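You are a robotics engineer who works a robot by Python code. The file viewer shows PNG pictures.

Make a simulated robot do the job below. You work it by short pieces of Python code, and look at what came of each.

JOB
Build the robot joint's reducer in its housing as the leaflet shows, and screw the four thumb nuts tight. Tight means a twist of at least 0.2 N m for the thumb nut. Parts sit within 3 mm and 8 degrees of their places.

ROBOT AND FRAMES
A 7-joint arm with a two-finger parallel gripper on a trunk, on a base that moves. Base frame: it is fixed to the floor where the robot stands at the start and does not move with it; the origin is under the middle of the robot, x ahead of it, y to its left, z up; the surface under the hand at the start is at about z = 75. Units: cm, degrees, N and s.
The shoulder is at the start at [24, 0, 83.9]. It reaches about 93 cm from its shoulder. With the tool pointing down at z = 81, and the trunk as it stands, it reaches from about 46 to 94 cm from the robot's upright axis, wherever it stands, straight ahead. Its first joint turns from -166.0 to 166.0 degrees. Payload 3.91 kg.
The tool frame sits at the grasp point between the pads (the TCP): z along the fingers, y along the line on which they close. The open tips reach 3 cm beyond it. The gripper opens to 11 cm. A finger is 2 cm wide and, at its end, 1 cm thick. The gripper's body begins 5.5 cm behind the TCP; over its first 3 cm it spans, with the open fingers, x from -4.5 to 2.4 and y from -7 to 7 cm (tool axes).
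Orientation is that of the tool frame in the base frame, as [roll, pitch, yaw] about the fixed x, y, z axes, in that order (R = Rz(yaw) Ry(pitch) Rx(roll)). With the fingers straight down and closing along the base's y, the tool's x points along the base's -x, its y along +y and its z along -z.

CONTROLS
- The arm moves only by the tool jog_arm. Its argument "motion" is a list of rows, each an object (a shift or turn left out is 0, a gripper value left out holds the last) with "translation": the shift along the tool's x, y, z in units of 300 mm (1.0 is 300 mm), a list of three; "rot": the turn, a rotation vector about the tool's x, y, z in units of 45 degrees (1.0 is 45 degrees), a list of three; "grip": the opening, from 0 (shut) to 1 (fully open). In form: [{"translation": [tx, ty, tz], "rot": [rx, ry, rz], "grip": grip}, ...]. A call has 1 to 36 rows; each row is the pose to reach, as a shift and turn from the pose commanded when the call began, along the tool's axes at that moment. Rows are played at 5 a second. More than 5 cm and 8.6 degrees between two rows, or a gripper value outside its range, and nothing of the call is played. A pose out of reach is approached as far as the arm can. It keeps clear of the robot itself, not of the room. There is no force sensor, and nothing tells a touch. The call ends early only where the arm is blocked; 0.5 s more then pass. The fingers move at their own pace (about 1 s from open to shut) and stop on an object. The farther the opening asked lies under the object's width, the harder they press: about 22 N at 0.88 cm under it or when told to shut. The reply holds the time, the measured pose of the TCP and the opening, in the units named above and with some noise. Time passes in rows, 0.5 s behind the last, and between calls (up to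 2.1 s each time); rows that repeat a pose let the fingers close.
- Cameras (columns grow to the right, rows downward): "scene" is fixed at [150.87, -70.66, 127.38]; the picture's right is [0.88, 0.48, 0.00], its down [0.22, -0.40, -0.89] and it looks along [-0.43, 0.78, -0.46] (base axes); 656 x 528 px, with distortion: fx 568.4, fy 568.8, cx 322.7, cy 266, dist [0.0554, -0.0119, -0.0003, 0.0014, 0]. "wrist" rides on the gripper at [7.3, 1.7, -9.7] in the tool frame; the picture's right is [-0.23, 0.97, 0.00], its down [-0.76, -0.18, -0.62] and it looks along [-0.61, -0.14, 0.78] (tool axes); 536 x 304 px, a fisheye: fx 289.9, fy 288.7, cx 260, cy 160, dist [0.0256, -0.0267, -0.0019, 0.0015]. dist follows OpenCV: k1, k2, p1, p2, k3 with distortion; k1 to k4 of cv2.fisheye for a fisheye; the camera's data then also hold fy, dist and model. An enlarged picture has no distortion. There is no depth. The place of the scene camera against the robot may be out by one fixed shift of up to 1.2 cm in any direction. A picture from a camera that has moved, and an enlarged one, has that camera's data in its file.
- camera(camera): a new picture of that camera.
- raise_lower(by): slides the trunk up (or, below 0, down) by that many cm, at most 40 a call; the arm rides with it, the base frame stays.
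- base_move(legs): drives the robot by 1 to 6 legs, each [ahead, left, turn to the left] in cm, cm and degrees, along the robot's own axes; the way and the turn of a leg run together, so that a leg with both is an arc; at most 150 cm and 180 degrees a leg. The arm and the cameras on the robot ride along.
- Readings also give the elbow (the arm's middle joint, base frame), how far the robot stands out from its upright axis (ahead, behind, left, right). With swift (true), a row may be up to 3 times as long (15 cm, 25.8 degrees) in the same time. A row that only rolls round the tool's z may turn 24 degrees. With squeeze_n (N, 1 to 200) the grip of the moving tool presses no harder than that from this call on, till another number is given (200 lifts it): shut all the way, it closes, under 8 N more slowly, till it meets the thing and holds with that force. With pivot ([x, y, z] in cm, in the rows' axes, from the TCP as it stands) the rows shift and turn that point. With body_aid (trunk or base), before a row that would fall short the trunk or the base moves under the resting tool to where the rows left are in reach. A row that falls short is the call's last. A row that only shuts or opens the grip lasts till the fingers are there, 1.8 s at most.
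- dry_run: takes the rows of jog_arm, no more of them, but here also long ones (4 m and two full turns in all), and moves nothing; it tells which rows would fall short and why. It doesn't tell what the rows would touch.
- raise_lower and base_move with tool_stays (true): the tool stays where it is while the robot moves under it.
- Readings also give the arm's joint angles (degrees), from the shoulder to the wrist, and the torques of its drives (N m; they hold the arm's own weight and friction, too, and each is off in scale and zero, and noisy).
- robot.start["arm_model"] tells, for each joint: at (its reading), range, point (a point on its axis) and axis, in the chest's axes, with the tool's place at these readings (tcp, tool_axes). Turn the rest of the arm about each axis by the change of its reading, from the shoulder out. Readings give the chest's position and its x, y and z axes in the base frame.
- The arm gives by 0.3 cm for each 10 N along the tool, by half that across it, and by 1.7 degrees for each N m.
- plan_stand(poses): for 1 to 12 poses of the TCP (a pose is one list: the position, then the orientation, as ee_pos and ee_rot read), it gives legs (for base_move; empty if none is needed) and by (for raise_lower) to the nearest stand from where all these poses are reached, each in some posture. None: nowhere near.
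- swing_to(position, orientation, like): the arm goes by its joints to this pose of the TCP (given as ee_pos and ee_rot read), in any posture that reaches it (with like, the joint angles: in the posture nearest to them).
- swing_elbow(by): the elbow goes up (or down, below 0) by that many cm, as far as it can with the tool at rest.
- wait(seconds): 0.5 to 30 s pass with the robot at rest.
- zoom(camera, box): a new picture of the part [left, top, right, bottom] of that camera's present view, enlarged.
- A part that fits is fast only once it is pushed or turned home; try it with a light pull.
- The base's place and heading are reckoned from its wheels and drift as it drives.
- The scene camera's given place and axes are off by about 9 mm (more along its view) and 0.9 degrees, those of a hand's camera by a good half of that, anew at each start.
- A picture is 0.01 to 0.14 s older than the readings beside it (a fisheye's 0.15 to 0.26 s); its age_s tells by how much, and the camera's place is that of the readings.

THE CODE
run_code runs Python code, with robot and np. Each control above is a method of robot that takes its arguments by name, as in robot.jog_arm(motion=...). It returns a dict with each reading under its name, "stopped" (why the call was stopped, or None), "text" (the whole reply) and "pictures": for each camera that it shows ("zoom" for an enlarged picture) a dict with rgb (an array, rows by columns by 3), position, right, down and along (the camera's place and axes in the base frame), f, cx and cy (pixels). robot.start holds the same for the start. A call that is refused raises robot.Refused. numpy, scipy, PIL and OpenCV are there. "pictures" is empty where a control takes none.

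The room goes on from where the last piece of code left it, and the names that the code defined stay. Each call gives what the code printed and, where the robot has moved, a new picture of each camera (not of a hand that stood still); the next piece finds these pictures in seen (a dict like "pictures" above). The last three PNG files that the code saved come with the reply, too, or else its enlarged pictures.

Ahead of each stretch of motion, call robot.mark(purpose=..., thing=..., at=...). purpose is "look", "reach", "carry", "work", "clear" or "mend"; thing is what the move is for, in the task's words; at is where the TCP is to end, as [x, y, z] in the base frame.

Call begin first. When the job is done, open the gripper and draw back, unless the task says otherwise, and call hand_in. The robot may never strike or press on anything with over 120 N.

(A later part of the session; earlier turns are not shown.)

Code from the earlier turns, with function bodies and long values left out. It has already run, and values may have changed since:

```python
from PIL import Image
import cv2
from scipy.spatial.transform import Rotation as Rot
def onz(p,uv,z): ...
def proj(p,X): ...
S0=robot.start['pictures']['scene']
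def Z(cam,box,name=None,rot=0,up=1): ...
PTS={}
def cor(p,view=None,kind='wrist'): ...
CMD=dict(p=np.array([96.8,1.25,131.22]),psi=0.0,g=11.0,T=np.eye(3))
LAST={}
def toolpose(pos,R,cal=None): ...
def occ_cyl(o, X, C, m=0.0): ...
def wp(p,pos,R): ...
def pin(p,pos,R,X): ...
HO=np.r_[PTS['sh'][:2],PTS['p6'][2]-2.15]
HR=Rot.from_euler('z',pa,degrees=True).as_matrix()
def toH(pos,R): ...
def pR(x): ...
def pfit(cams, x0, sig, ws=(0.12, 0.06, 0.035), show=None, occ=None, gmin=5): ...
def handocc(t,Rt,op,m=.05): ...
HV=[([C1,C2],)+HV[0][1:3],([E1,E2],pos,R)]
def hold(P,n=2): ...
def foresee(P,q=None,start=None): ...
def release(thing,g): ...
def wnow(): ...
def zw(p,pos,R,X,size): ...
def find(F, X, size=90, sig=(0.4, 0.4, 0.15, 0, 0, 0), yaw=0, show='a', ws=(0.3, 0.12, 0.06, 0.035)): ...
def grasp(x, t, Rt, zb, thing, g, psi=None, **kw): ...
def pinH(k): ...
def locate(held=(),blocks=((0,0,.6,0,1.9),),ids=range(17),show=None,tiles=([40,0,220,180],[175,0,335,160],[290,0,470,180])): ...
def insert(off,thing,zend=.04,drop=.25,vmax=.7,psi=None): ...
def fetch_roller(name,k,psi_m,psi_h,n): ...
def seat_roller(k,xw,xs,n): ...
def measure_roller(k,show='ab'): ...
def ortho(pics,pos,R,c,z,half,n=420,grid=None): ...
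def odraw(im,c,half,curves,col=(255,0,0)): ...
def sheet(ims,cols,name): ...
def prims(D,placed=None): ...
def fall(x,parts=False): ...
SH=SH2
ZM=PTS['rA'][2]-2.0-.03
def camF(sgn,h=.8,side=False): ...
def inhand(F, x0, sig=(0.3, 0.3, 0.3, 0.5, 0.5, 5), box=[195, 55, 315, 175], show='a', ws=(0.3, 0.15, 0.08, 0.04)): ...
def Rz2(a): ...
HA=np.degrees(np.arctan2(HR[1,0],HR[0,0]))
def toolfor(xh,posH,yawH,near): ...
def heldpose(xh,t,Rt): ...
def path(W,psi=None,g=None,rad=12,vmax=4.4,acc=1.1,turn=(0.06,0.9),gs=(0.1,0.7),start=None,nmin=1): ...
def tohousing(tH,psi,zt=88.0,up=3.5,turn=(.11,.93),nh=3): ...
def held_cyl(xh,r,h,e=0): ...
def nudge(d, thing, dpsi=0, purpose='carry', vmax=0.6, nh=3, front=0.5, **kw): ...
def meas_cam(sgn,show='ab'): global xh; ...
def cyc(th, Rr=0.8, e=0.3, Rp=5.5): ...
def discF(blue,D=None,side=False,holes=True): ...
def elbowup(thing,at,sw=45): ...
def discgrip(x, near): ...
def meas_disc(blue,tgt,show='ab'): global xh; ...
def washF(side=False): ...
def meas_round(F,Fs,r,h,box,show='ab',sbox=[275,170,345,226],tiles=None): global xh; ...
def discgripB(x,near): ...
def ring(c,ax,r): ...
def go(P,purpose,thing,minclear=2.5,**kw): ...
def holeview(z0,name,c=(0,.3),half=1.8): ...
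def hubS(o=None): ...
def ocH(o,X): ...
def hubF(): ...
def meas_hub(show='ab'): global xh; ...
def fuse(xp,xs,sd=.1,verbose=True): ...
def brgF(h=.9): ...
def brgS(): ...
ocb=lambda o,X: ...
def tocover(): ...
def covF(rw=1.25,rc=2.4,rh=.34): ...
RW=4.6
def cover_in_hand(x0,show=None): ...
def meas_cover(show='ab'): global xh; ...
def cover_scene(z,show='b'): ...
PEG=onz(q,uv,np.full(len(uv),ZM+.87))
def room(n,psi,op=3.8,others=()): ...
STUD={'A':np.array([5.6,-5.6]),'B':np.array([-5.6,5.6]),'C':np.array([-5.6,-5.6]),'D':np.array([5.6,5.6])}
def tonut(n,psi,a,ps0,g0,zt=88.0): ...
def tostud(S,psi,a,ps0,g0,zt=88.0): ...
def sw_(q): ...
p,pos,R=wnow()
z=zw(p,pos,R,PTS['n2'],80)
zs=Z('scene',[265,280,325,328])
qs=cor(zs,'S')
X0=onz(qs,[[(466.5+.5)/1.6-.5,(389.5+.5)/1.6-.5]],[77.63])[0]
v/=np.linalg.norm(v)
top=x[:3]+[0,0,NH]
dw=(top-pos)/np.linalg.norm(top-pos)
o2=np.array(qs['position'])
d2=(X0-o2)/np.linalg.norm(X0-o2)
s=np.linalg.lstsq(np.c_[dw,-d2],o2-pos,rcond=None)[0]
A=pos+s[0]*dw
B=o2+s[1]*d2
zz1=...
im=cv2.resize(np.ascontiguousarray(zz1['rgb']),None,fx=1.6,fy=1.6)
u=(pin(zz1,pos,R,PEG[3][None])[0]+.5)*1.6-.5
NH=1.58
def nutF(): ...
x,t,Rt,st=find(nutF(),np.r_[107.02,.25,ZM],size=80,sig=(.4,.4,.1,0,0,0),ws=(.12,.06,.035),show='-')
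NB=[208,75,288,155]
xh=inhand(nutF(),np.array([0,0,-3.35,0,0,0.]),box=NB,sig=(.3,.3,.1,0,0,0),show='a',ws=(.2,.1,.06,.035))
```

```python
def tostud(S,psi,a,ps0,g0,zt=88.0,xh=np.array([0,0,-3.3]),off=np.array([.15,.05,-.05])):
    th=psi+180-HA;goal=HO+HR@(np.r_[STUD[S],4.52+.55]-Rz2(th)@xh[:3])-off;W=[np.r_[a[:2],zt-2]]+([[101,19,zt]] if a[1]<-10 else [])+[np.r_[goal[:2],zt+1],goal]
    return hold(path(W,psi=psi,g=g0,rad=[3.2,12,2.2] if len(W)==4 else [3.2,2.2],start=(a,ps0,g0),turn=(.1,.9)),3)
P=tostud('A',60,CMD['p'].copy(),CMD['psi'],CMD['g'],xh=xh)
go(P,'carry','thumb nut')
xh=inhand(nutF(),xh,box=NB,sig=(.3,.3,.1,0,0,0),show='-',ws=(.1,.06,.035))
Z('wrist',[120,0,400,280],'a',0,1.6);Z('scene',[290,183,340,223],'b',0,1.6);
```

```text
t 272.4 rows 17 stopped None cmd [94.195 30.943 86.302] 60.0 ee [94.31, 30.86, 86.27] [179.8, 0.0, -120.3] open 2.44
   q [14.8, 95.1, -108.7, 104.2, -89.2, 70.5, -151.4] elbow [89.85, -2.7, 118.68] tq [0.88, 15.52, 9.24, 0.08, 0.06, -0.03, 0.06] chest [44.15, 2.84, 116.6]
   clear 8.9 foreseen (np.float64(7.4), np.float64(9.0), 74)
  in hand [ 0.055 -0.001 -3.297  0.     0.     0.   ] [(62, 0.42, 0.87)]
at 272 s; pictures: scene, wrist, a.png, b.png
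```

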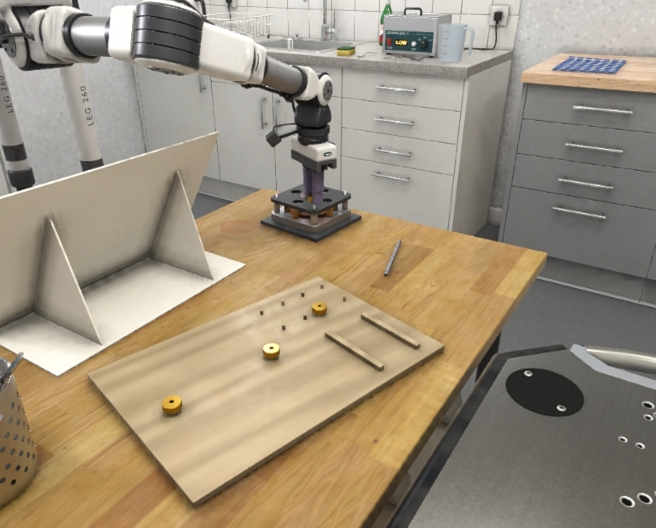

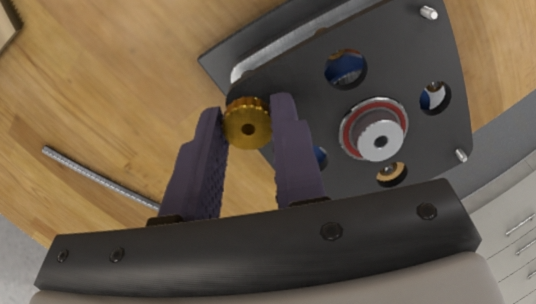

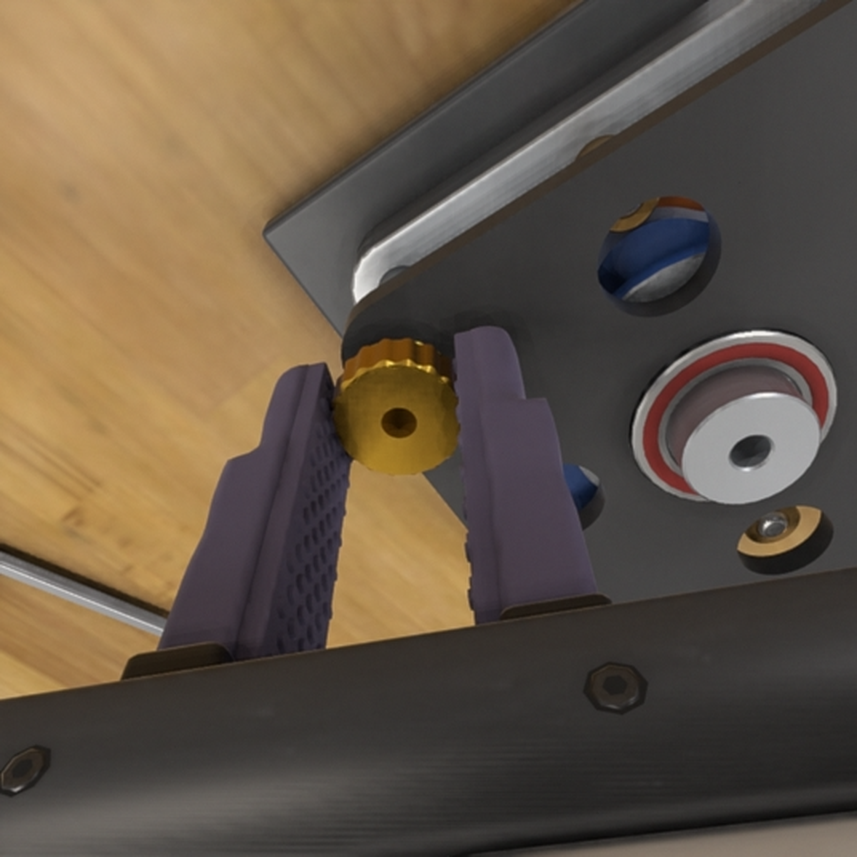

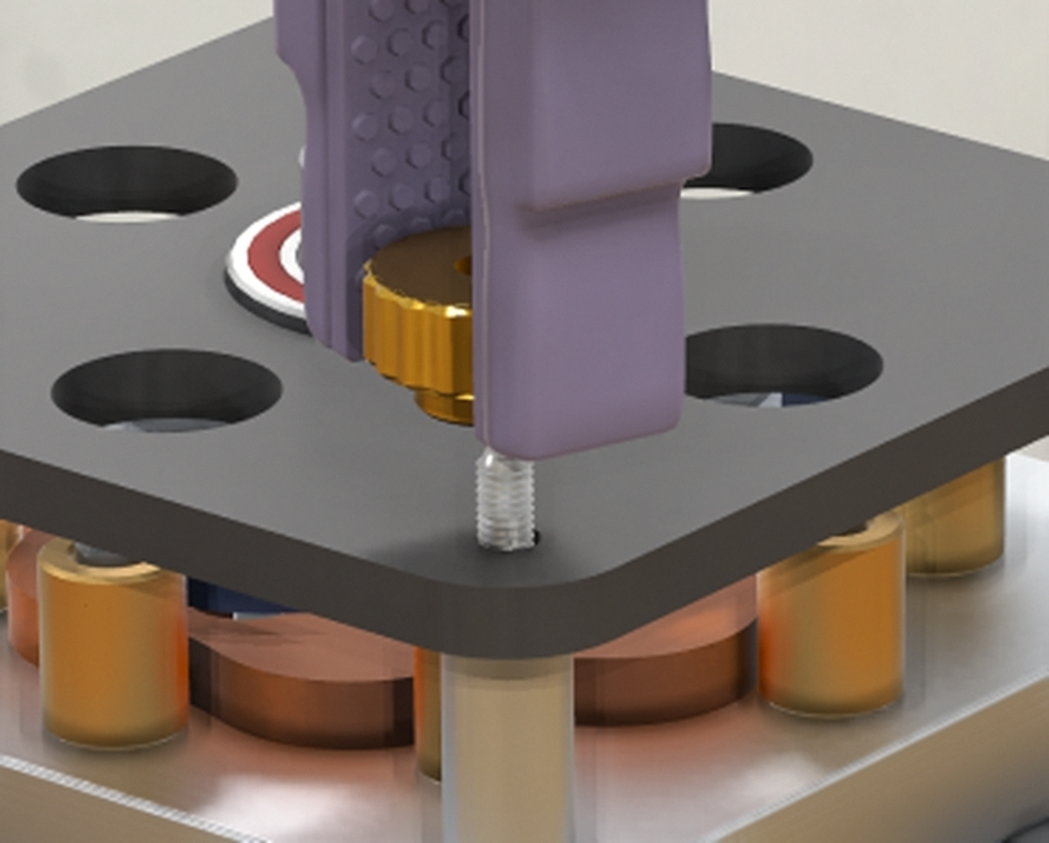

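```python
COV=np.array([.025,.03,3.56]);DONE=[]
def asmF():
    F=[('c',1.25,COV[2],'all',0,COV[0]+a*RW,COV[1]+b*RW) for a,b in((1,0),(0,1),(-1,0),(0,-1))]
    F+=[('c',2.125,3.72,'all',0,.01,.01),('c',1.435,5.0,'near',0,.012,.008),('c',.48,5.0,'all',0,.012,.008)]
    F+=[('s',.29,3.7,4.35,*STUD[k]) for k in STUD if k not in DONE]
    return F
def locate2(xh=None,show=None,skip=None):
    p,pos,R=wnow();pos,R=toH(pos,R);t,Rt=toolpose(pos,R);hoc=handocc(t,Rt,LAST['opening'],.12)
    def oc(o,X):
        m=hoc(o,X)|(occ_cyl(o,X,(0,0,1.55,0,5.05))&(X[:,2]<4.9))|(occ_cyl(o,X,(0,0,2.4,0,3.75))&(X[:,2]<3.65))
        for k in DONE: m|=occ_cyl(o,X,(*STUD[k],1.4,3.5,5.3))
        if xh is not None: c=heldpose(xh,t,Rt);m|=occ_cyl(o,X,(c[0],c[1],1.4,c[2],c[2]+NH+.1))
        return m
    # tiles round the hub and the windows and studs that are in view
    uv=proj(wp(p,pos,R),np.array([[0,0,4.]]+[[a*RW,b*RW,3.5] for a,b in((1,0),(0,1),(-1,0),(0,-1))]+[[*STUD[k],4] for k in STUD]));T=[]
    for u,v in uv:
        if -10<u<546 and -15<v<215 and not any(b[0]+25<u<b[2]-25 and (b[1]+25<v or b[1]==0) and v<b[3]-25 for b in T):
            l=np.clip(u-75,0,386);tt=np.clip(v-75,0,154);T.append([l,tt,l+150,tt+150])
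    zz=[Z('wrist',b) for b in T];sh=None if not show else (list(show)+['-']*9)[:len(zz)]
    x,st=pfit([(z,pos,R,asmF(),1) for z in zz],np.zeros(6),(.3,.3,.3,.12,.12,.5),ws=(.3,.15,.08,.05,.035),occ=oc,show=sh,gmin=4)
    Ra=pR(x);pos2=Ra.T@(pos-x[:3]);R2=R@Ra;t,Rt=toolpose(pos2,R2)
    print('  cover fit',x,st,'tool in H',t,Rot.from_matrix(Rt).as_euler('xyz',degrees=True),'vs cmd',HO+HR@t-CMD['p']);HV.append((zz,pos2,R2));return t,Rt
def nutS(): return [('s',1.28,.72,1.45),('s',.7,.05,.28),('c',.7,.02,'near',0),('c',1.213,NH,'far',0)]
def sbox(S):
    u,v=proj(cor(S0,'S'),HO+HR@np.r_[STUD[S],5.0])[0];return [u-20,v-16,u+20,v+16]
def meas_nut(S,show='ab',held=True):
    global xh
    xh=inhand(nutF(),xh,box=NB,sig=(.3,.3,.1,0,0,0),show='-',ws=(.1,.06,.035))
    t,Rt=locate2(xh,show=show[0]);xp=heldpose(xh,t,Rt);xp[5]=0;print('nut from stud, by wrist',xp-np.r_[STUD[S],0,0,0,0])
    zs=Z('scene',sbox(S));hoc=handocc(t,Rt,LAST['opening'],.03)
    xs,s2=pfit([(zs,*SH,nutS(),1)],xp,[.05,.05,.05,0,0,0],occ=hoc,show=show[1],ws=(.12,.08,.05));print('scene minus wrist',SH[1][:2]@(xs[:3]-xp[:3]),s2)
    f=fuse(xp,xs,sd=.06,verbose=False)-np.r_[STUD[S],0];print('fused, from stud',f);return f
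f=meas_nut('A')
```

```text
in hand [ 0.057 -0.002 -3.294  0.     0.     0.   ] [(61, 0.41, 0.87)]
  cover fit [ 0.079  0.003 -0.149 -0.285 -0.168 -0.219] [(105, 0.2, 0.99), (17, 0.16, 1.0), (98, 0.2, 0.98), (65, 0.26, 0.98), (8, 0.23, 1.0), (61, 0.23, 0.98), (105, 0.22, 0.99)] tool in H [ 5.56  -5.734  8.352] [ 179.449    0.198 -109.488] vs cmd [ 0.066 -0.118 -0.079]
nut from stud, by wrist [-0.087 -0.165  5.058  0.37   0.453  0.   ]
scene minus wrist [0.02  0.037] [(31, 0.35, 0.68)]
fused, from stud [-0.074 -0.151  5.025]
at 272 s; pictures: a.png, b.png
```

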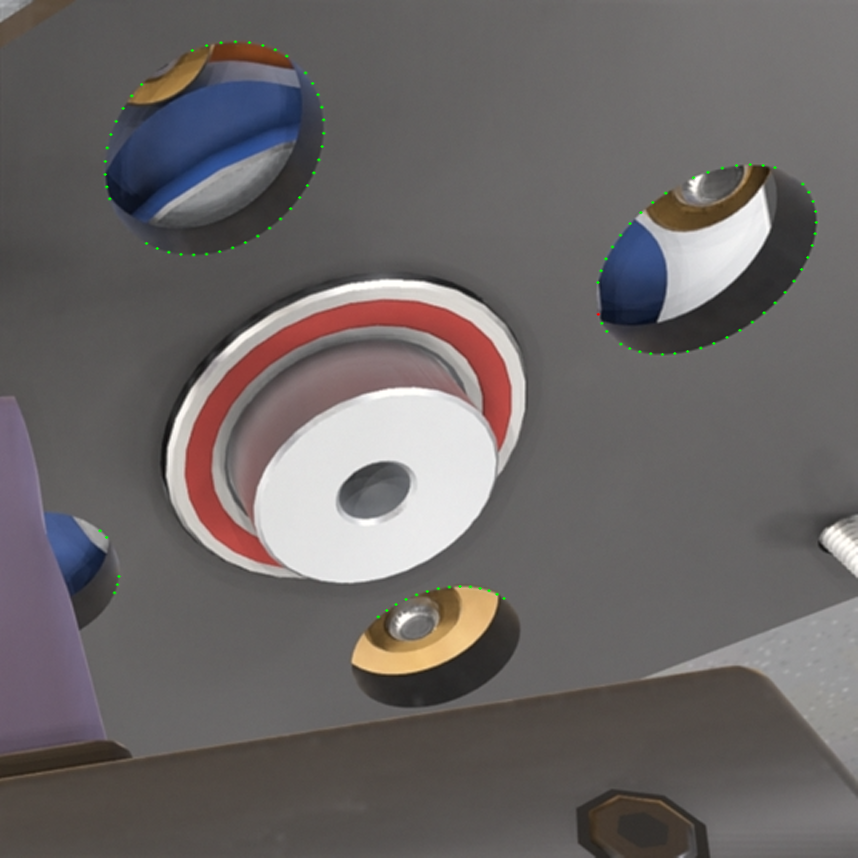

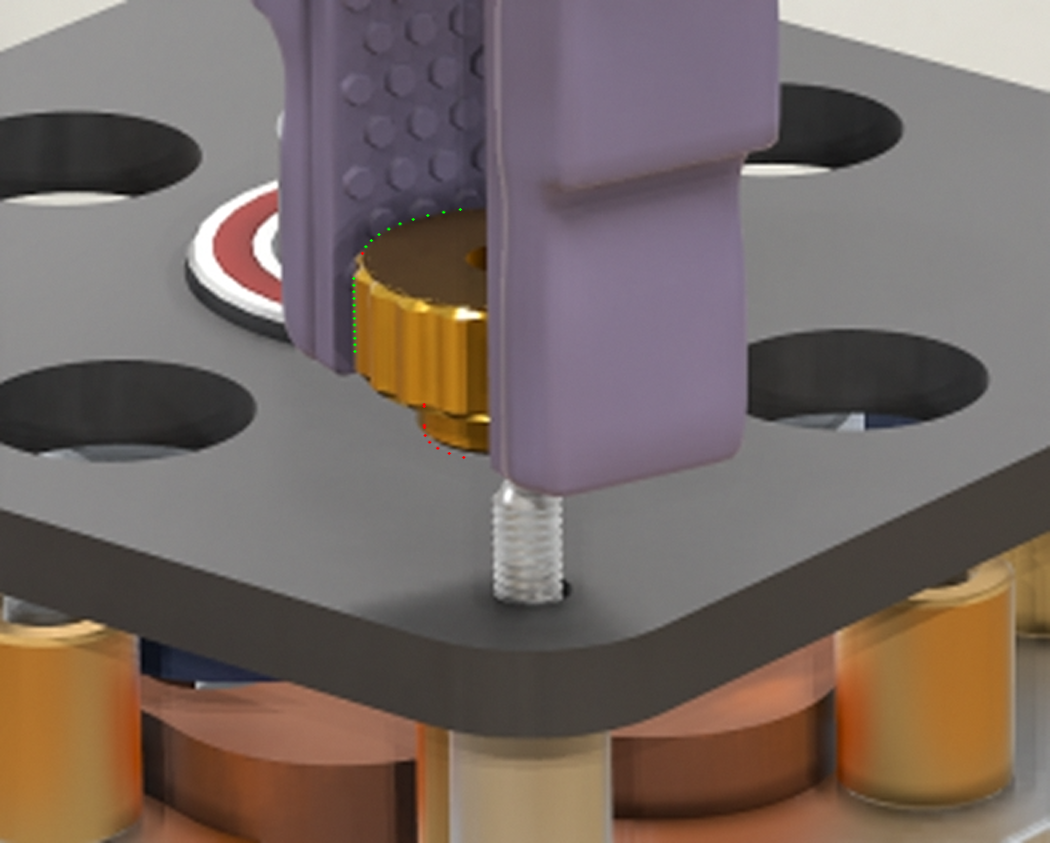

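```python
def locate2(xh=None,show=None,skip=None):
    p,pos,R=wnow();pos,R=toH(pos,R);pos0,R0=pos.copy(),R.copy()
    uv=proj(wp(p,pos,R),np.array([[0,0,4.]]+[[a*RW,b*RW,3.5] for a,b in((1,0),(0,1),(-1,0),(0,-1))]+[[*STUD[k],4] for k in STUD]));T=[]
    for u,v in uv:
        if -10<u<546 and -15<v<200 and not any((b[0]+20<u or b[0]==0) and (u<b[2]-20 or b[2]==536) and (b[1]+20<v or b[1]==0) and v<b[3]-20 for b in T):
            l=np.clip(u-80,0,376);tt=np.clip(v-90,0,144);T.append([l,tt,l+160,tt+160])
    zz=[Z('wrist',b) for b in T];sh=None if not show else (list(show)+['-']*9)[:len(zz)]
    def oc(o,X):
        m=hoc(o,X)|(occ_cyl(o,X,(0,0,1.55,0,5.05))&(X[:,2]<4.6))|(occ_cyl(o,X,(0,0,2.4,0,3.75))&(np.hypot(X[:,0],X[:,1])>2.6))
        for k in DONE: m|=occ_cyl(o,X,(*STUD[k],1.4,3.5,5.3))
        if xh is not None: c=heldpose(xh,t,Rt);m|=occ_cyl(o,X,(c[0],c[1],1.4,c[2],c[2]+NH+.1))
        return m
    for ws,sig in (((.3,.15,.08),(.3,.3,.3,.05,.05,.5)),((.06,.035),(.3,.3,.3,.08,.08,.5))):
        t,Rt=toolpose(pos,R);hoc=handocc(t,Rt,LAST['opening'],.12)
        x,st=pfit([(z,pos,R,asmF(),1) for z in zz],np.zeros(6),sig,ws=ws,occ=oc,show=sh if len(ws)==2 else None,gmin=4)
        Ra=pR(x);pos=Ra.T@(pos-x[:3]);R=R@Ra
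    t,Rt=toolpose(pos,R);st=[a for a in st if a]
    print('  cover fit',sum(a[0] for a in st),round(np.mean([a[2] for a in st]),2),'tool in H',t,Rot.from_matrix(Rt).as_euler('xyz',degrees=True),'vs readings',pos-pos0,'vs cmd',HO+HR@t-CMD['p']);HV.append((zz,pos,R));return t,Rt
def nutS(): return [('s',1.28,.72,1.45),('c',.66,.08,'near',0),('c',1.213,NH,'far',0)]
f=meas_nut('A','--')
nudge([-f[0]*.85,-f[1]*.85,-.42],'thumb nut',vmax=.2,front=.6)
f=meas_nut('A')
```

```text
in hand [ 0.056 -0.001 -3.296  0.     0.     0.   ] [(62, 0.41, 0.87)]
  cover fit 483 0.91 tool in H [ 5.563 -5.726  8.372] [ 179.468    0.048 -109.482] vs readings [ 0.028 -0.057  0.125] vs cmd [ 0.07  -0.111 -0.058]
nut from stud, by wrist [-0.084 -0.166  5.076  0.222  0.486  0.   ]
scene minus wrist [0.014 0.058] [(26, 0.26, 0.81)]
fused, from stud [-0.072 -0.152  5.029]
t 273.9 rows 7 stopped None cmd [94.279 31.059 85.882] 60.0 ee [94.4, 31.03, 85.85] [179.8, 0.0, -120.3] open 2.44
   q [14.4, 94.7, -109.0, 103.7, -89.5, 70.3, -151.4] elbow [89.93, -2.94, 118.49] tq [0.28, 16.1, 8.94, 0.58, 0.07, -0.06, 0.09] chest [44.15, 2.84, 116.6]
   clear 8.7 foreseen (np.float64(8.7), np.float64(8.7), 74)
  in hand [ 0.056 -0.001 -3.296  0.     0.     0.   ] [(62, 0.44, 0.89)]
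  cover fit 525 0.94 tool in H [ 5.675 -5.369  8.212] [-179.641   -1.173 -108.803] vs readings [0.163 0.352 0.43 ] vs cmd [0.163 0.103 0.202]
nut from stud, by wrist [ 0.054  0.108  4.918 -1.226  0.038  0.   ]
scene minus wrist [-0.008  0.023] [(18, 1.23, 0.39)]
fused, from stud [0.054 0.107 4.904]
at 274 s; pictures: scene, wrist, a.png, b.png
```

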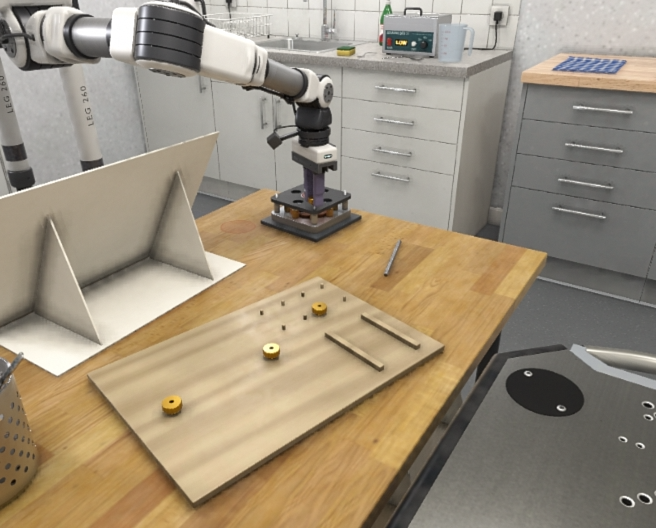

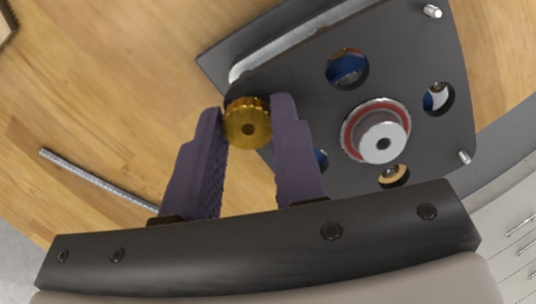

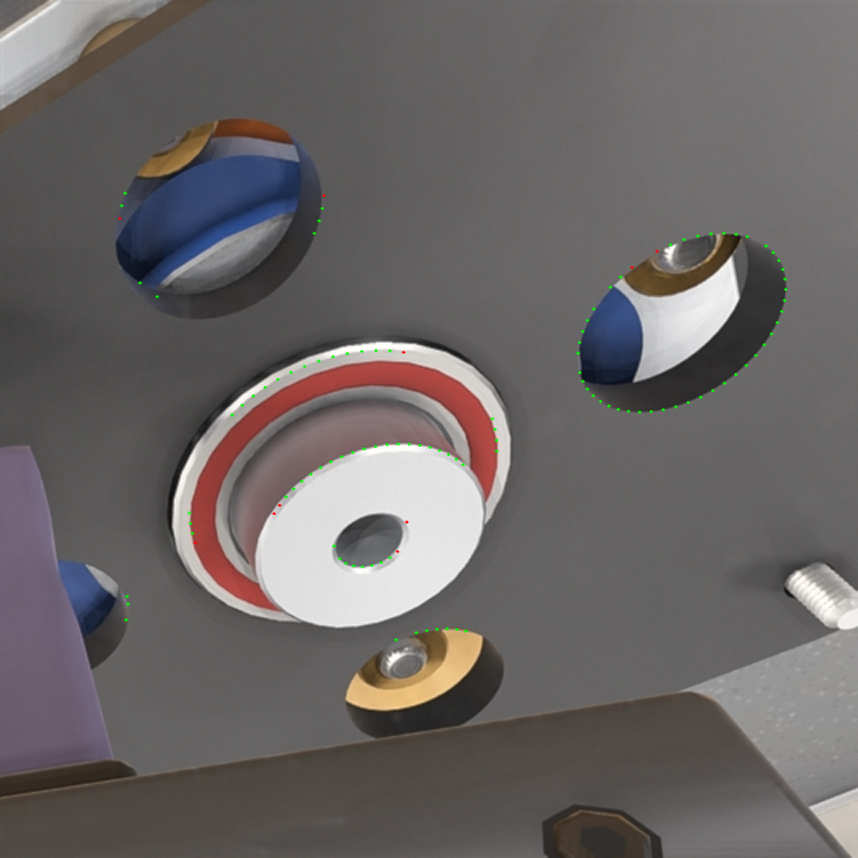

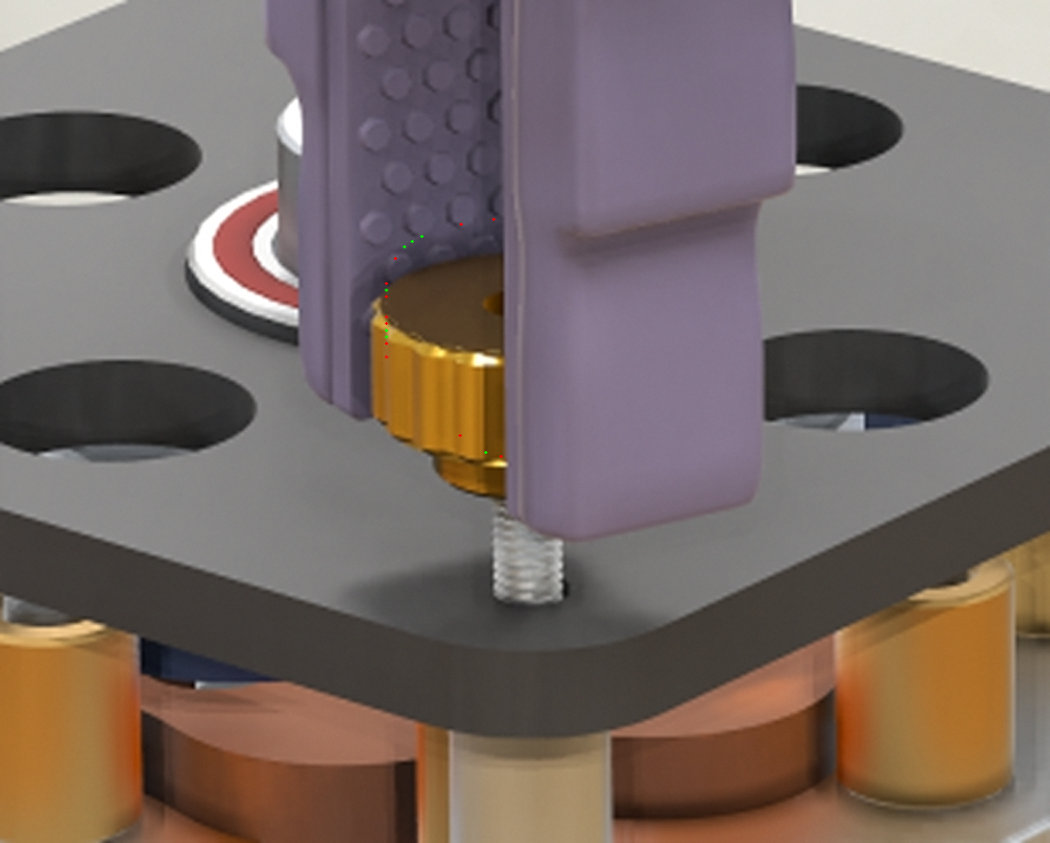

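```python
def locate2(xh=None,show=None,quiet=False):
    p,pos,R=wnow();pos,R=toH(pos,R);pos0,R0=pos.copy(),R.copy()
    C=np.array([[0,0,4.]]+[[a*RW,b*RW,3.5] for a,b in((1,0),(0,1),(-1,0),(0,-1))]+[[*STUD[k],4] for k in STUD if k not in DONE]);FA=asmF();FG=[FA[4:7]]+[[f] for f in FA[:4]]+[[f] for f in FA[7:]]
    uv=proj(wp(p,pos,R),C);cams=[]
    for (u,v),F,sz in zip(uv,FG,[120]+[90]*4+[90]*4):
        if -15<u<550 and -20<v<215:
            l=np.clip(u-sz/2,0,536-sz);tt=np.clip(v-sz/2,0,304-sz);cams.append((Z('wrist',[l,tt,l+sz,tt+sz]),F))
    def oc(o,X):
        m=hoc(o,X)|(occ_cyl(o,X,(0,0,1.55,0,5.05))&(X[:,2]<4.6))|(occ_cyl(o,X,(0,0,2.4,0,3.75))&(np.hypot(X[:,0],X[:,1])>2.6))
        for k in DONE: m|=occ_cyl(o,X,(*STUD[k],1.4,3.5,5.3))
        if xh is not None: c=heldpose(xh,t,Rt);m|=occ_cyl(o,X,(c[0],c[1],1.4,c[2],c[2]+NH+.1))
        return m
    best=None;rs=np.random.RandomState(0);t0=toolpose(pos0,R0)[0];dc=HR.T@(CMD['p']+[.1,0,-.05]-HO)-t0
    for d in [dc,np.zeros(3)]+[dc+rs.randn(3)*.1 for _ in range(3)]:
        pos,R=pos0+d,R0.copy()
        try:
            for ws,sig in (((.14,.09),(.3,.3,.3,0,0,.5)),((.06,.04),(.3,.3,.3,.03,.03,.3))):
                t,Rt=toolpose(pos,R);hoc=handocc(t,Rt,LAST['opening'],.12)
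                x,st=pfit([(z,pos,R,F,1) for z,F in cams],np.zeros(6),sig,ws=ws,occ=oc,gmin=4)
                Ra=pR(x);pos=Ra.T@(pos-x[:3]);R=R@Ra
        except Exception as e: continue
        sc=sum(a[0]*a[2] for a in st if a)
        if best is None or sc>best[0]: best=(sc,pos,R,st)
    sc,pos,R,st=best;t,Rt=toolpose(pos,R);hoc=handocc(t,Rt,LAST['opening'],.12)
    if show and show!='-': pfit([(z,pos,R,F,1) for z,F in cams],np.zeros(6),(1e-4,1e-4,1e-4,0,0,0),ws=(.04,),occ=oc,show=(list(show)+['-']*9)[:len(cams)],gmin=4)
    if not quiet: print('  cover fit',round(sc),'of',sum(a[0] for a in st if a),'tool in H',t,Rot.from_matrix(Rt).as_euler('xyz',degrees=True),'vs readings',pos-pos0,'vs cmd',HO+HR@t-CMD['p'])
    HV.append((None,pos,R));return t,Rt
f=meas_nut('A')
```

```text
in hand [ 0.056 -0.001 -3.295  0.     0.     0.   ] [(62, 0.45, 0.87)]
  cover fit 135 of 180 tool in H [ 5.595 -5.548  7.908] [ 179.487   -0.103 -109.626] vs readings [0.08  0.011 0.029] vs cmd [ 0.051 -0.058 -0.102]
nut from stud, by wrist [-0.054  0.004  4.613  0.075  0.518  0.   ]
scene minus wrist [0.017 0.047] [(26, 0.29, 0.81)]
fused, from stud [-0.041  0.018  4.573]
at 274 s; pictures: a.png, b.png
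```

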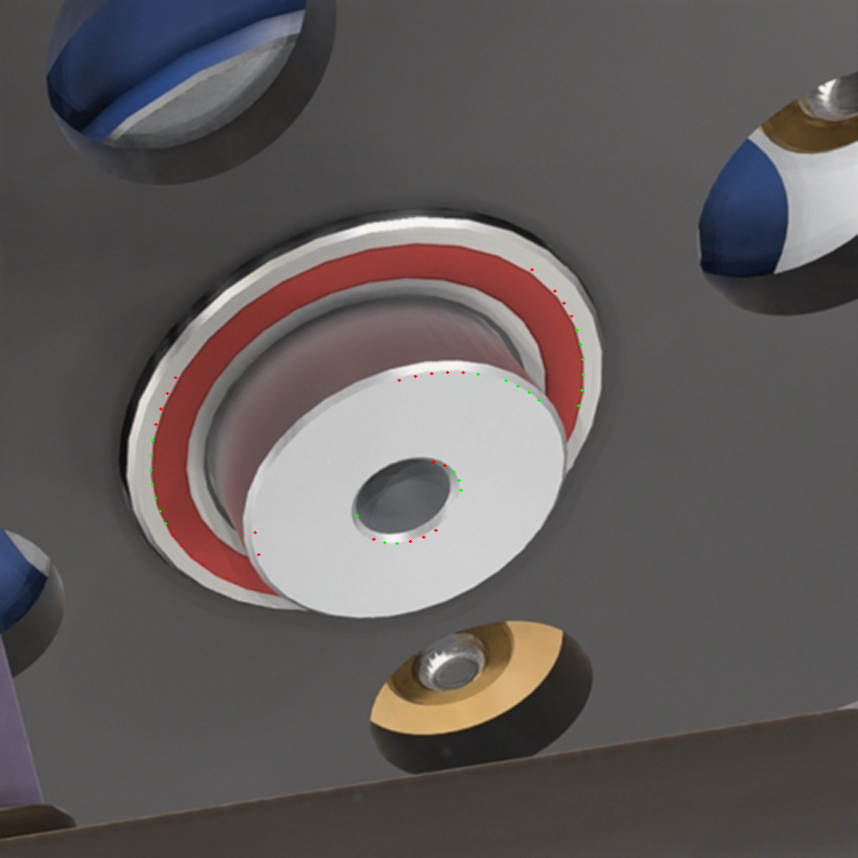

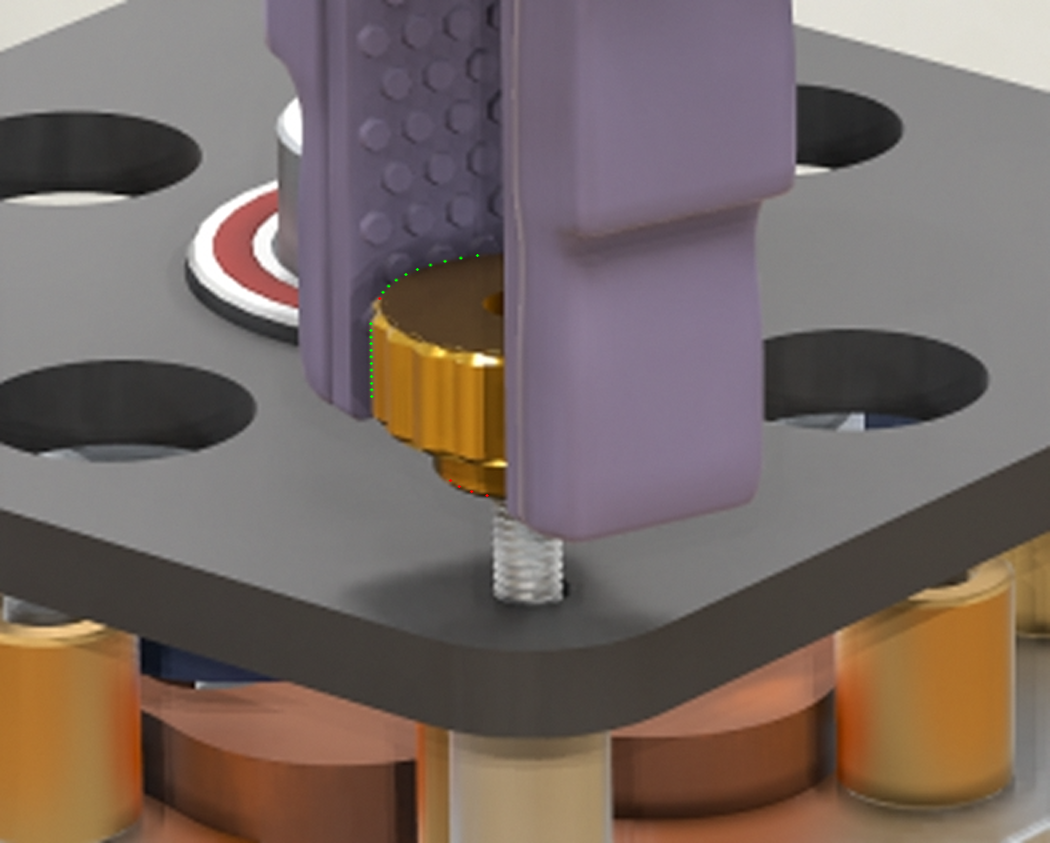

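```python
p,_,_=wnow();pos,R=HV[-1][1:3];t,Rt=toolpose(pos,R)
tl=[Z('wrist',b) for b in ([310,70,440,200],[300,20,400,120],[390,50,490,150],[380,0,480,100],[410,105,510,205])];ts=[Z('scene',b) for b in ([265,175,325,223],[295,175,355,223])]
def ocall(o,X):
    m=handocc(t,Rt,LAST['opening'],.12)(o,X)|(occ_cyl(o,X,(0,0,1.55,0,5.05))&(X[:,2]<4.6))|(occ_cyl(o,X,(0,0,2.4,0,3.75))&(np.hypot(X[:,0],X[:,1])>2.6))
    return m|occ_cyl(o,X,(5.6,-5.6,1.4,4.5,6.3))
Gw=[('c',1.25,0,'all',0,a*RW,b*RW) for a,b in((1,0),(0,1),(-1,0),(0,-1))]
Gb=[('c',2.125,0,'all',0),('c',1.765,0,'all',0)];Gh=[('c',1.435,0,'near',0),('c',1.47,-.03,'far',0),('c',.48,0,'far',0)];Gs=[('s',.29,3.7,4.35,*STUD[k]) for k in 'BCD']
for nm,G,x0 in (('windows',Gw,COV),('bearing',Gb,[.01,.01,3.72]),('hub',Gh,[.012,.008,5.0]),('studs',Gs,[0,0,0])):
    x0=np.r_[x0,0,0,0]
    for lab,cams in (('wrist',[(z,pos,R,G,1) for z in tl]),('scene',[(z,*SH,G,1) for z in ts]),('both',[(z,pos,R,G,1) for z in tl]+[(z,*SH,G,1) for z in ts])):
        x,st=pfit(cams,x0,(.1,.1,.1 if lab=='both' and nm!='studs' else 0,0,0,.3 if nm in('windows','studs') else 0),ws=(.1,.06,.04),occ=ocall,gmin=4);print(nm,lab,x[[0,1,2,5]],[a for a in st if a])
```

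```text
windows wrist [0.023 0.037 3.56  0.   ] [(69, 0.36, 0.91), (47, 0.1, 0.89), (49, 0.17, 0.88), (34, 0.22, 0.91), (47, 0.28, 0.87)]
windows scene [ 0.032  0.023  3.56  -0.007] [(95, 0.29, 0.93), (104, 0.21, 0.99)]
windows both [0.021 0.041 3.553 0.   ] [(71, 0.37, 0.92), (47, 0.18, 0.89), (49, 0.17, 0.92), (35, 0.23, 0.89), (47, 0.24, 0.89), (95, 0.25, 0.98), (104, 0.27, 0.99)]
bearing wrist [0.021 0.068 3.72  0.   ] [(93, 0.2, 1.0), (49, 0.36, 1.0), (26, 0.14, 1.0), (9, 0.13, 1.0)]
bearing scene [-0.09   0.166  3.72   0.   ] [(22, 0.19, 1.0), (22, 0.16, 1.0)]
bearing both [0.031 0.027 3.783 0.   ] [(93, 0.28, 0.9), (49, 0.26, 1.0), (26, 0.19, 1.0), (8, 0.1, 1.0), (22, 0.31, 1.0), (22, 0.18, 1.0)]
hub wrist [ 0.03  -0.045  5.     0.   ] [(46, 0.29, 0.85), (14, 0.22, 0.79)]
hub scene [0.012 0.008 5.    0.   ] []
hub both [ 0.029 -0.009  4.962  0.   ] [(55, 0.22, 0.82), (16, 0.36, 0.75)]
studs wrist [ 0.1   -0.092  0.     0.265] [(1, 0.13, 1.0), (24, 0.08, 1.0), (1, 0.17, 1.0)]
studs scene [0.001 0.014 0.    0.011] [(24, 0.11, 1.0), (24, 0.15, 0.92)]
studs both [ 0.075 -0.066  0.     0.606] [(24, 0.08, 1.0), (24, 0.16, 1.0), (23, 0.14, 1.0)]
at 274 s; pictures: 849_zoom.png, 850_zoom.png, 851_zoom.png
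```

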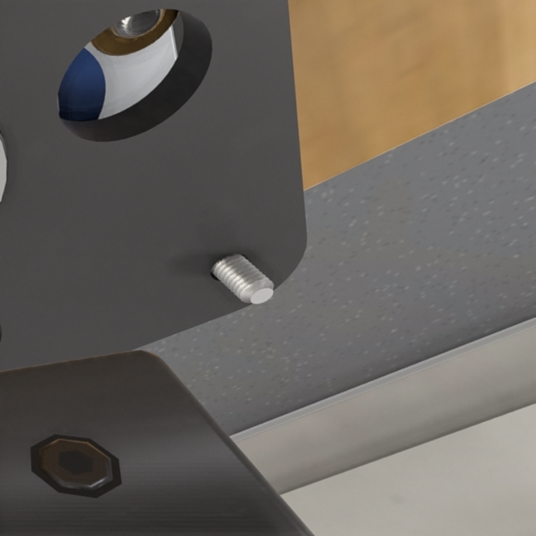

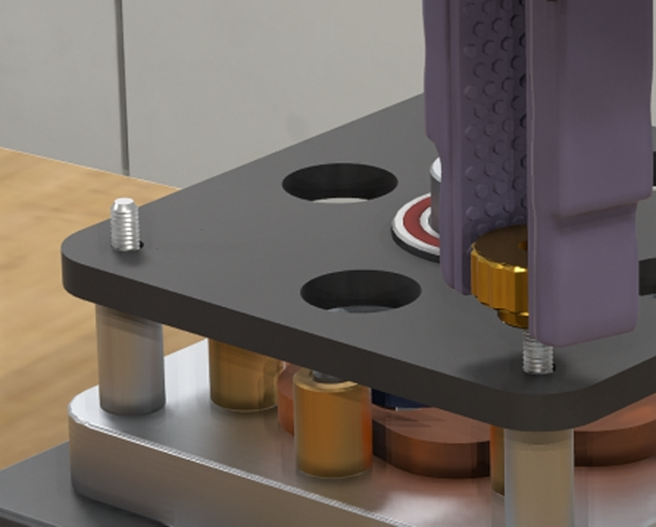

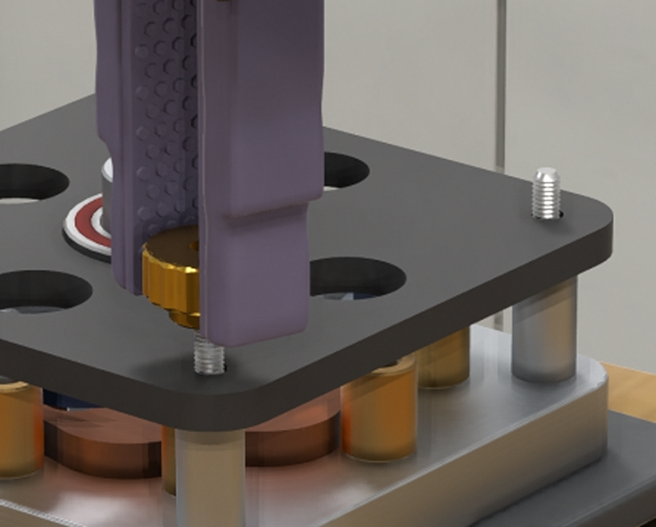

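```python
COV=np.array([.025,.033,3.555])
def asmF():
    F=[('c',1.25,COV[2],'all',0,COV[0]+a*RW,COV[1]+b*RW) for a,b in((1,0),(0,1),(-1,0),(0,-1))]
    F+=[('c',2.125,3.78,'all',0,.03,.025),('c',1.765,3.78,'all',0,.03,.025),('c',1.435,4.97,'near',0,.025,0.)]
    F+=[('s',.29,3.7,4.35,*STUD[k]) for k in STUD if k not in DONE]
    return F
f=meas_nut('A','--')
nudge([.025,-.01,-.38],'thumb nut',vmax=.13,front=.4)
f=meas_nut('A')
```

```text
in hand [ 0.055 -0.001 -3.297  0.     0.     0.   ] [(62, 0.43, 0.89)]
  cover fit 224 of 245 tool in H [ 5.589 -5.556  7.927] [ 179.575   -0.077 -109.655] vs readings [0.055 0.006 0.042] vs cmd [ 0.043 -0.065 -0.083]
nut from stud, by wrist [-0.055 -0.004  4.631  0.07   0.426  0.   ]
scene minus wrist [0.024 0.061] [(26, 0.3, 0.81)]
fused, from stud [-0.037  0.015  4.578]
t 275.4 rows 7 stopped None cmd [94.302 31.045 85.502] 60.0 ee [94.56, 30.98, 85.43] [179.8, 0.0, -120.3] open 2.44
   q [14.3, 94.4, -109.4, 103.3, -89.8, 70.1, -151.6] elbow [90.03, -2.61, 118.37] tq [0.88, 16.35, 8.61, 0.01, 0.01, -0.09, 0.04] chest [44.15, 2.84, 116.6]
   clear 8.5 foreseen (np.float64(8.5), np.float64(8.5), 74)
  in hand [ 0.055  0.    -3.298  0.     0.     0.   ] [(62, 0.46, 0.89)]
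  cover fit 215 of 245 tool in H [ 5.72  -5.591  7.577] [ 179.64     0.052 -109.655] vs readings [ 0.026 -0.103  0.133] vs cmd [ 0.143 -0.109 -0.053]
nut from stud, by wrist [ 0.083 -0.033  4.279  0.17   0.322  0.   ]
scene minus wrist [0.037 0.058] [(26, 0.25, 0.85)]
fused, from stud [ 0.105 -0.009  4.226]
at 275 s; pictures: scene, wrist, a.png, b.png
```

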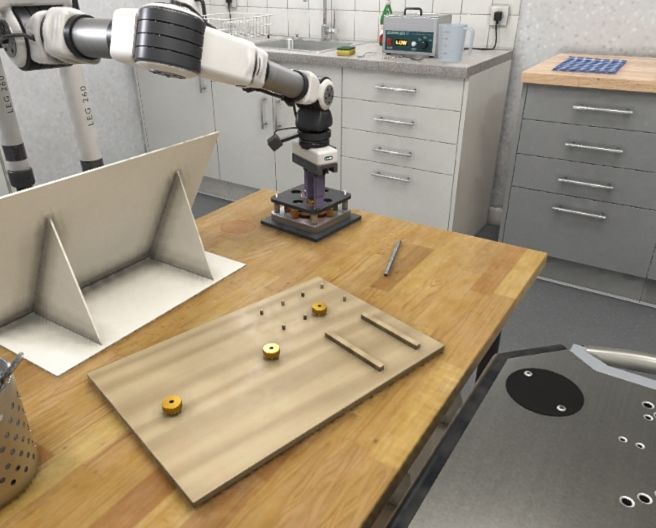

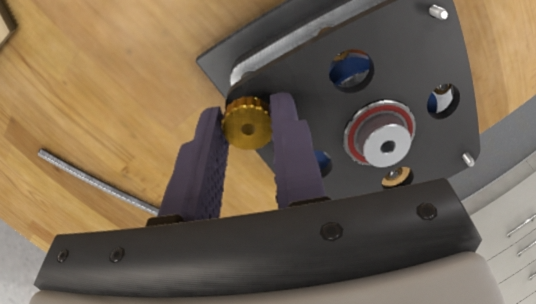

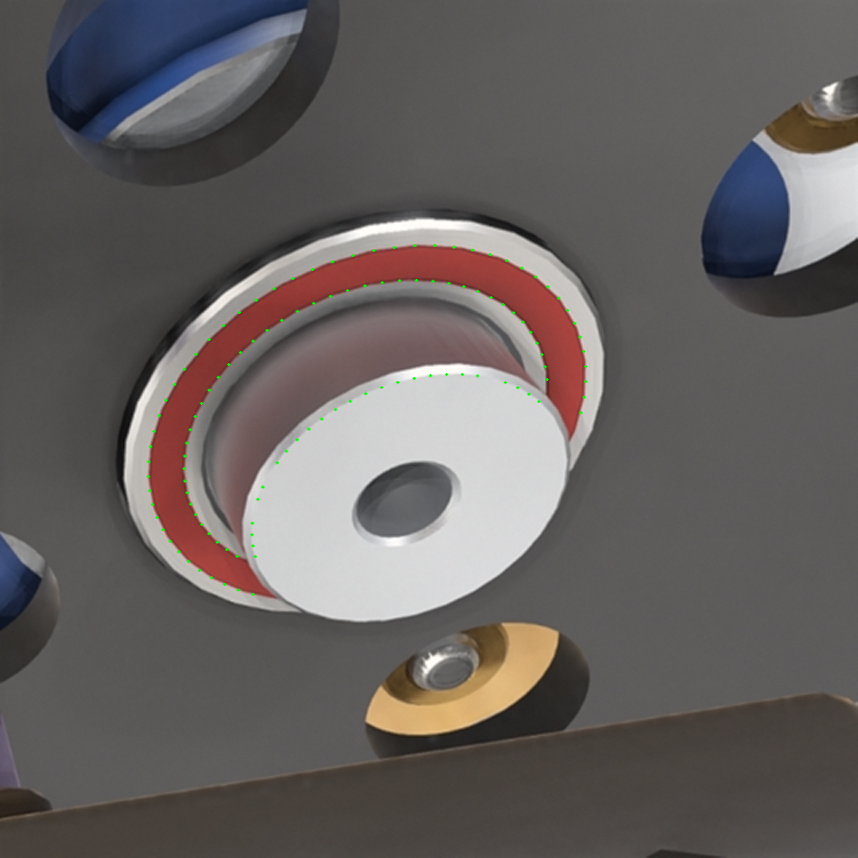

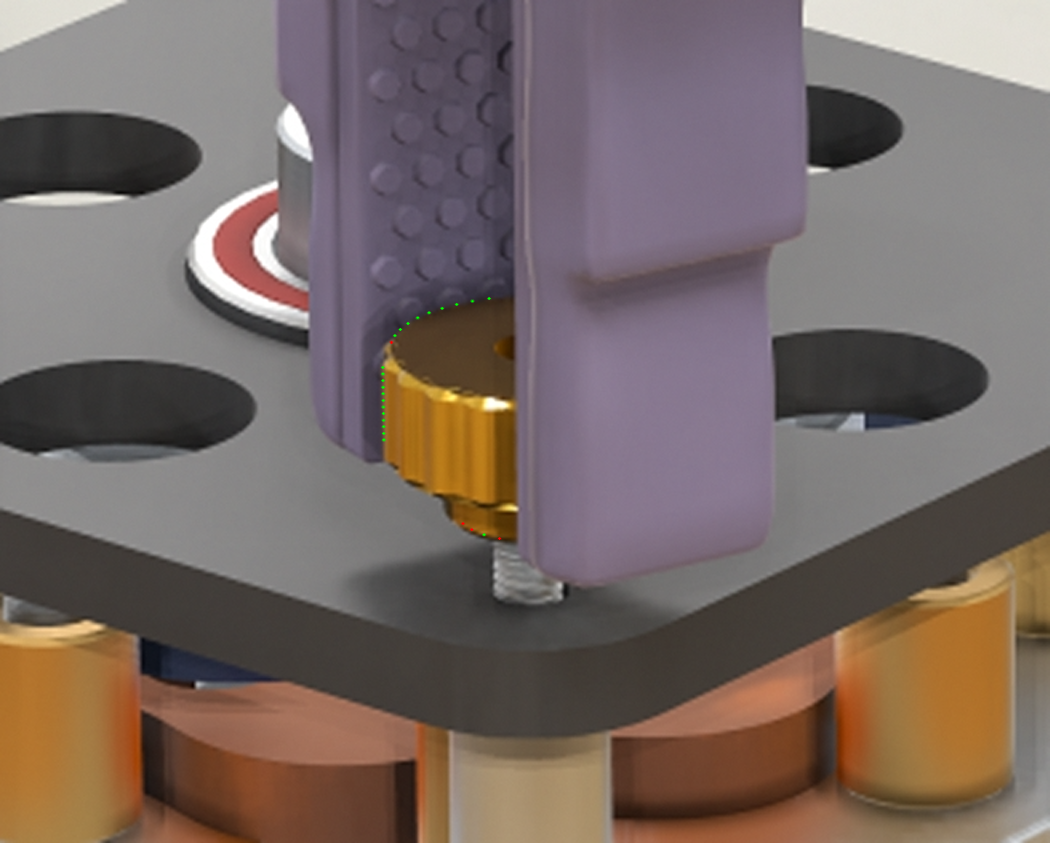

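```python
nudge([-.05,.01,-.38],'thumb nut',vmax=.13,front=.4)
f=meas_nut('A','-b')
```

```text
t 276.9 rows 7 stopped None cmd [94.254 31.064 85.122] 60.0 ee [94.38, 31.01, 85.13] [179.8, -0.2, -119.9] open 2.43
   q [14.1, 94.2, -109.7, 103.2, -90.1, 70.0, -151.7] elbow [89.96, -2.64, 117.79] tq [-0.95, 15.23, 9.14, 0.49, 0.18, -0.47, 0.02] chest [44.15, 2.81, 116.6]
   clear 8.3 foreseen (np.float64(8.2), np.float64(8.2), 74)
  in hand [ 0.078 -0.002 -3.305  0.     0.     0.   ] [(61, 0.58, 0.69)]
  cover fit 220 of 247 tool in H [ 5.655 -5.609  7.268] [ 179.777   -0.004 -109.653] vs readings [-0.019 -0.187  0.008] vs cmd [ 0.123 -0.134  0.017]
nut from stud, by wrist [ 0.015 -0.078  3.963  0.071  0.212  0.   ]
scene minus wrist [0.043 0.08 ] [(27, 0.28, 0.89)]
fused, from stud [ 0.042 -0.048  3.891]
at 277 s; pictures: scene, wrist, b.png
```

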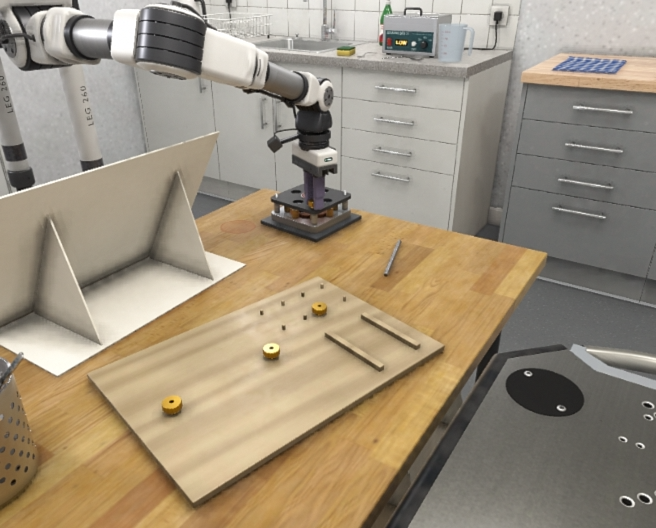

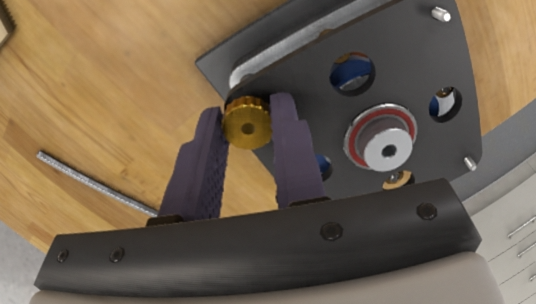

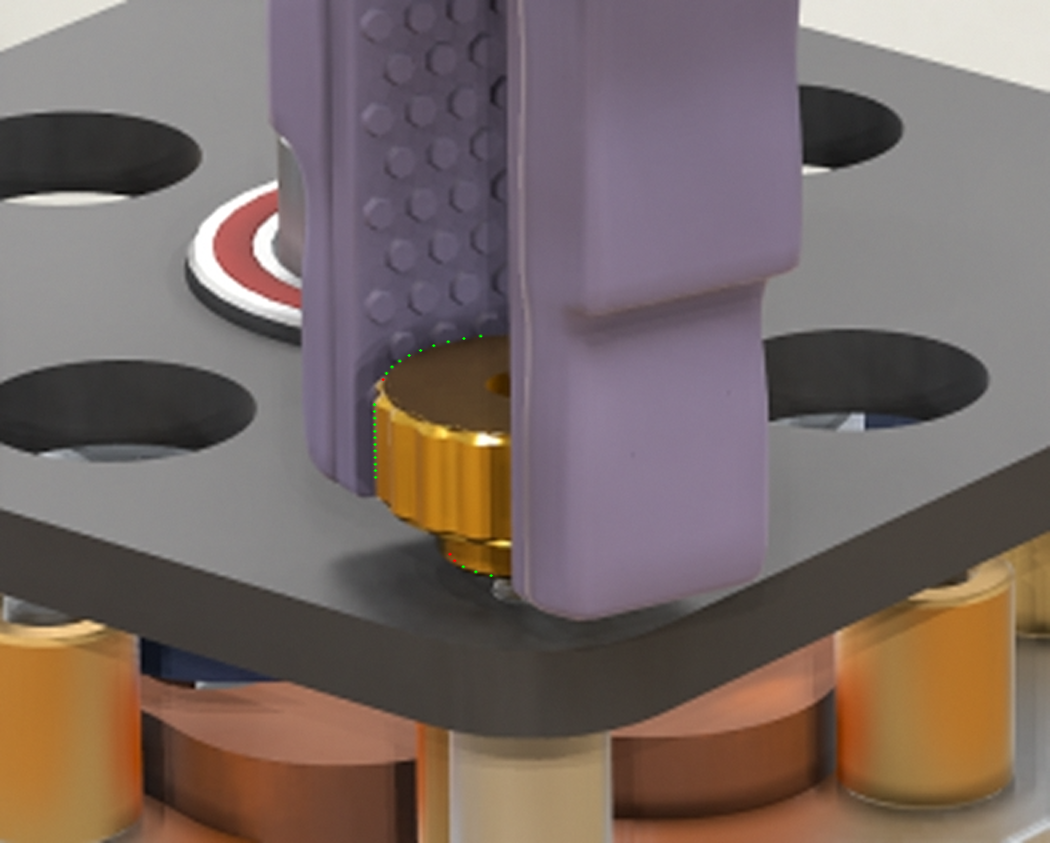

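```python
def rolls(p,ps0,ps1,g,vmax=23.5,ramp=(10,18)):
    L=abs(ps1-ps0);r=list(ramp)
    if L<2*sum(r)+10: n=max(1,int(np.ceil(L/10)));st=[L/n]*n
    else: n=int(np.ceil((L-2*sum(r))/vmax));st=r+[(L-2*sum(r))/n]*n+r[::-1]
    return [(np.array(p),ps0+np.sign(ps1-ps0)*s,g) for s in np.cumsum(st)]
p=CMD['p']+HR@np.array([-.02,.03,-.1])
P=[(p,CMD['psi'],CMD['g'])]+rolls(p,CMD['psi'],-240,CMD['g']);P=hold(P,1);print(len(P))
go(P,'work','thumb nut')
f=meas_nut('A','ab')
```

```text
17
t 280.7 rows 17 stopped None cmd [94.24  31.097 85.022] -240.0 ee [94.33, 31.01, 84.94] [179.6, -0.2, -59.9] open 2.43
   q [14.4, 92.3, -108.9, 103.0, -91.8, 71.4, 148.5] elbow [89.93, -2.99, 117.33] tq [-0.62, 16.54, 10.1, 0.04, -0.37, -0.98, 0.06] chest [44.29, 3.01, 116.93]
   clear 7.6 foreseen (np.float64(7.9), np.float64(7.9), 76)
  in hand [ 0.062 -0.006 -3.314  0.     0.     0.   ] [(60, 0.39, 0.92)]
  cover fit 31 of 33 tool in H [ 5.583 -5.601  7.136] [179.758  -0.107 -48.962] vs readings [ 0.141 -0.02   0.028] vs cmd [ 0.068 -0.145 -0.015]
nut from stud, by wrist [ 0.012 -0.065  3.822 -0.24   0.113  0.   ]
scene minus wrist [0.046 0.03 ] [(32, 0.39, 0.78)]
fused, from stud [ 0.021 -0.035  3.788]
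at 281 s; pictures: scene, wrist, a.png, b.png
```

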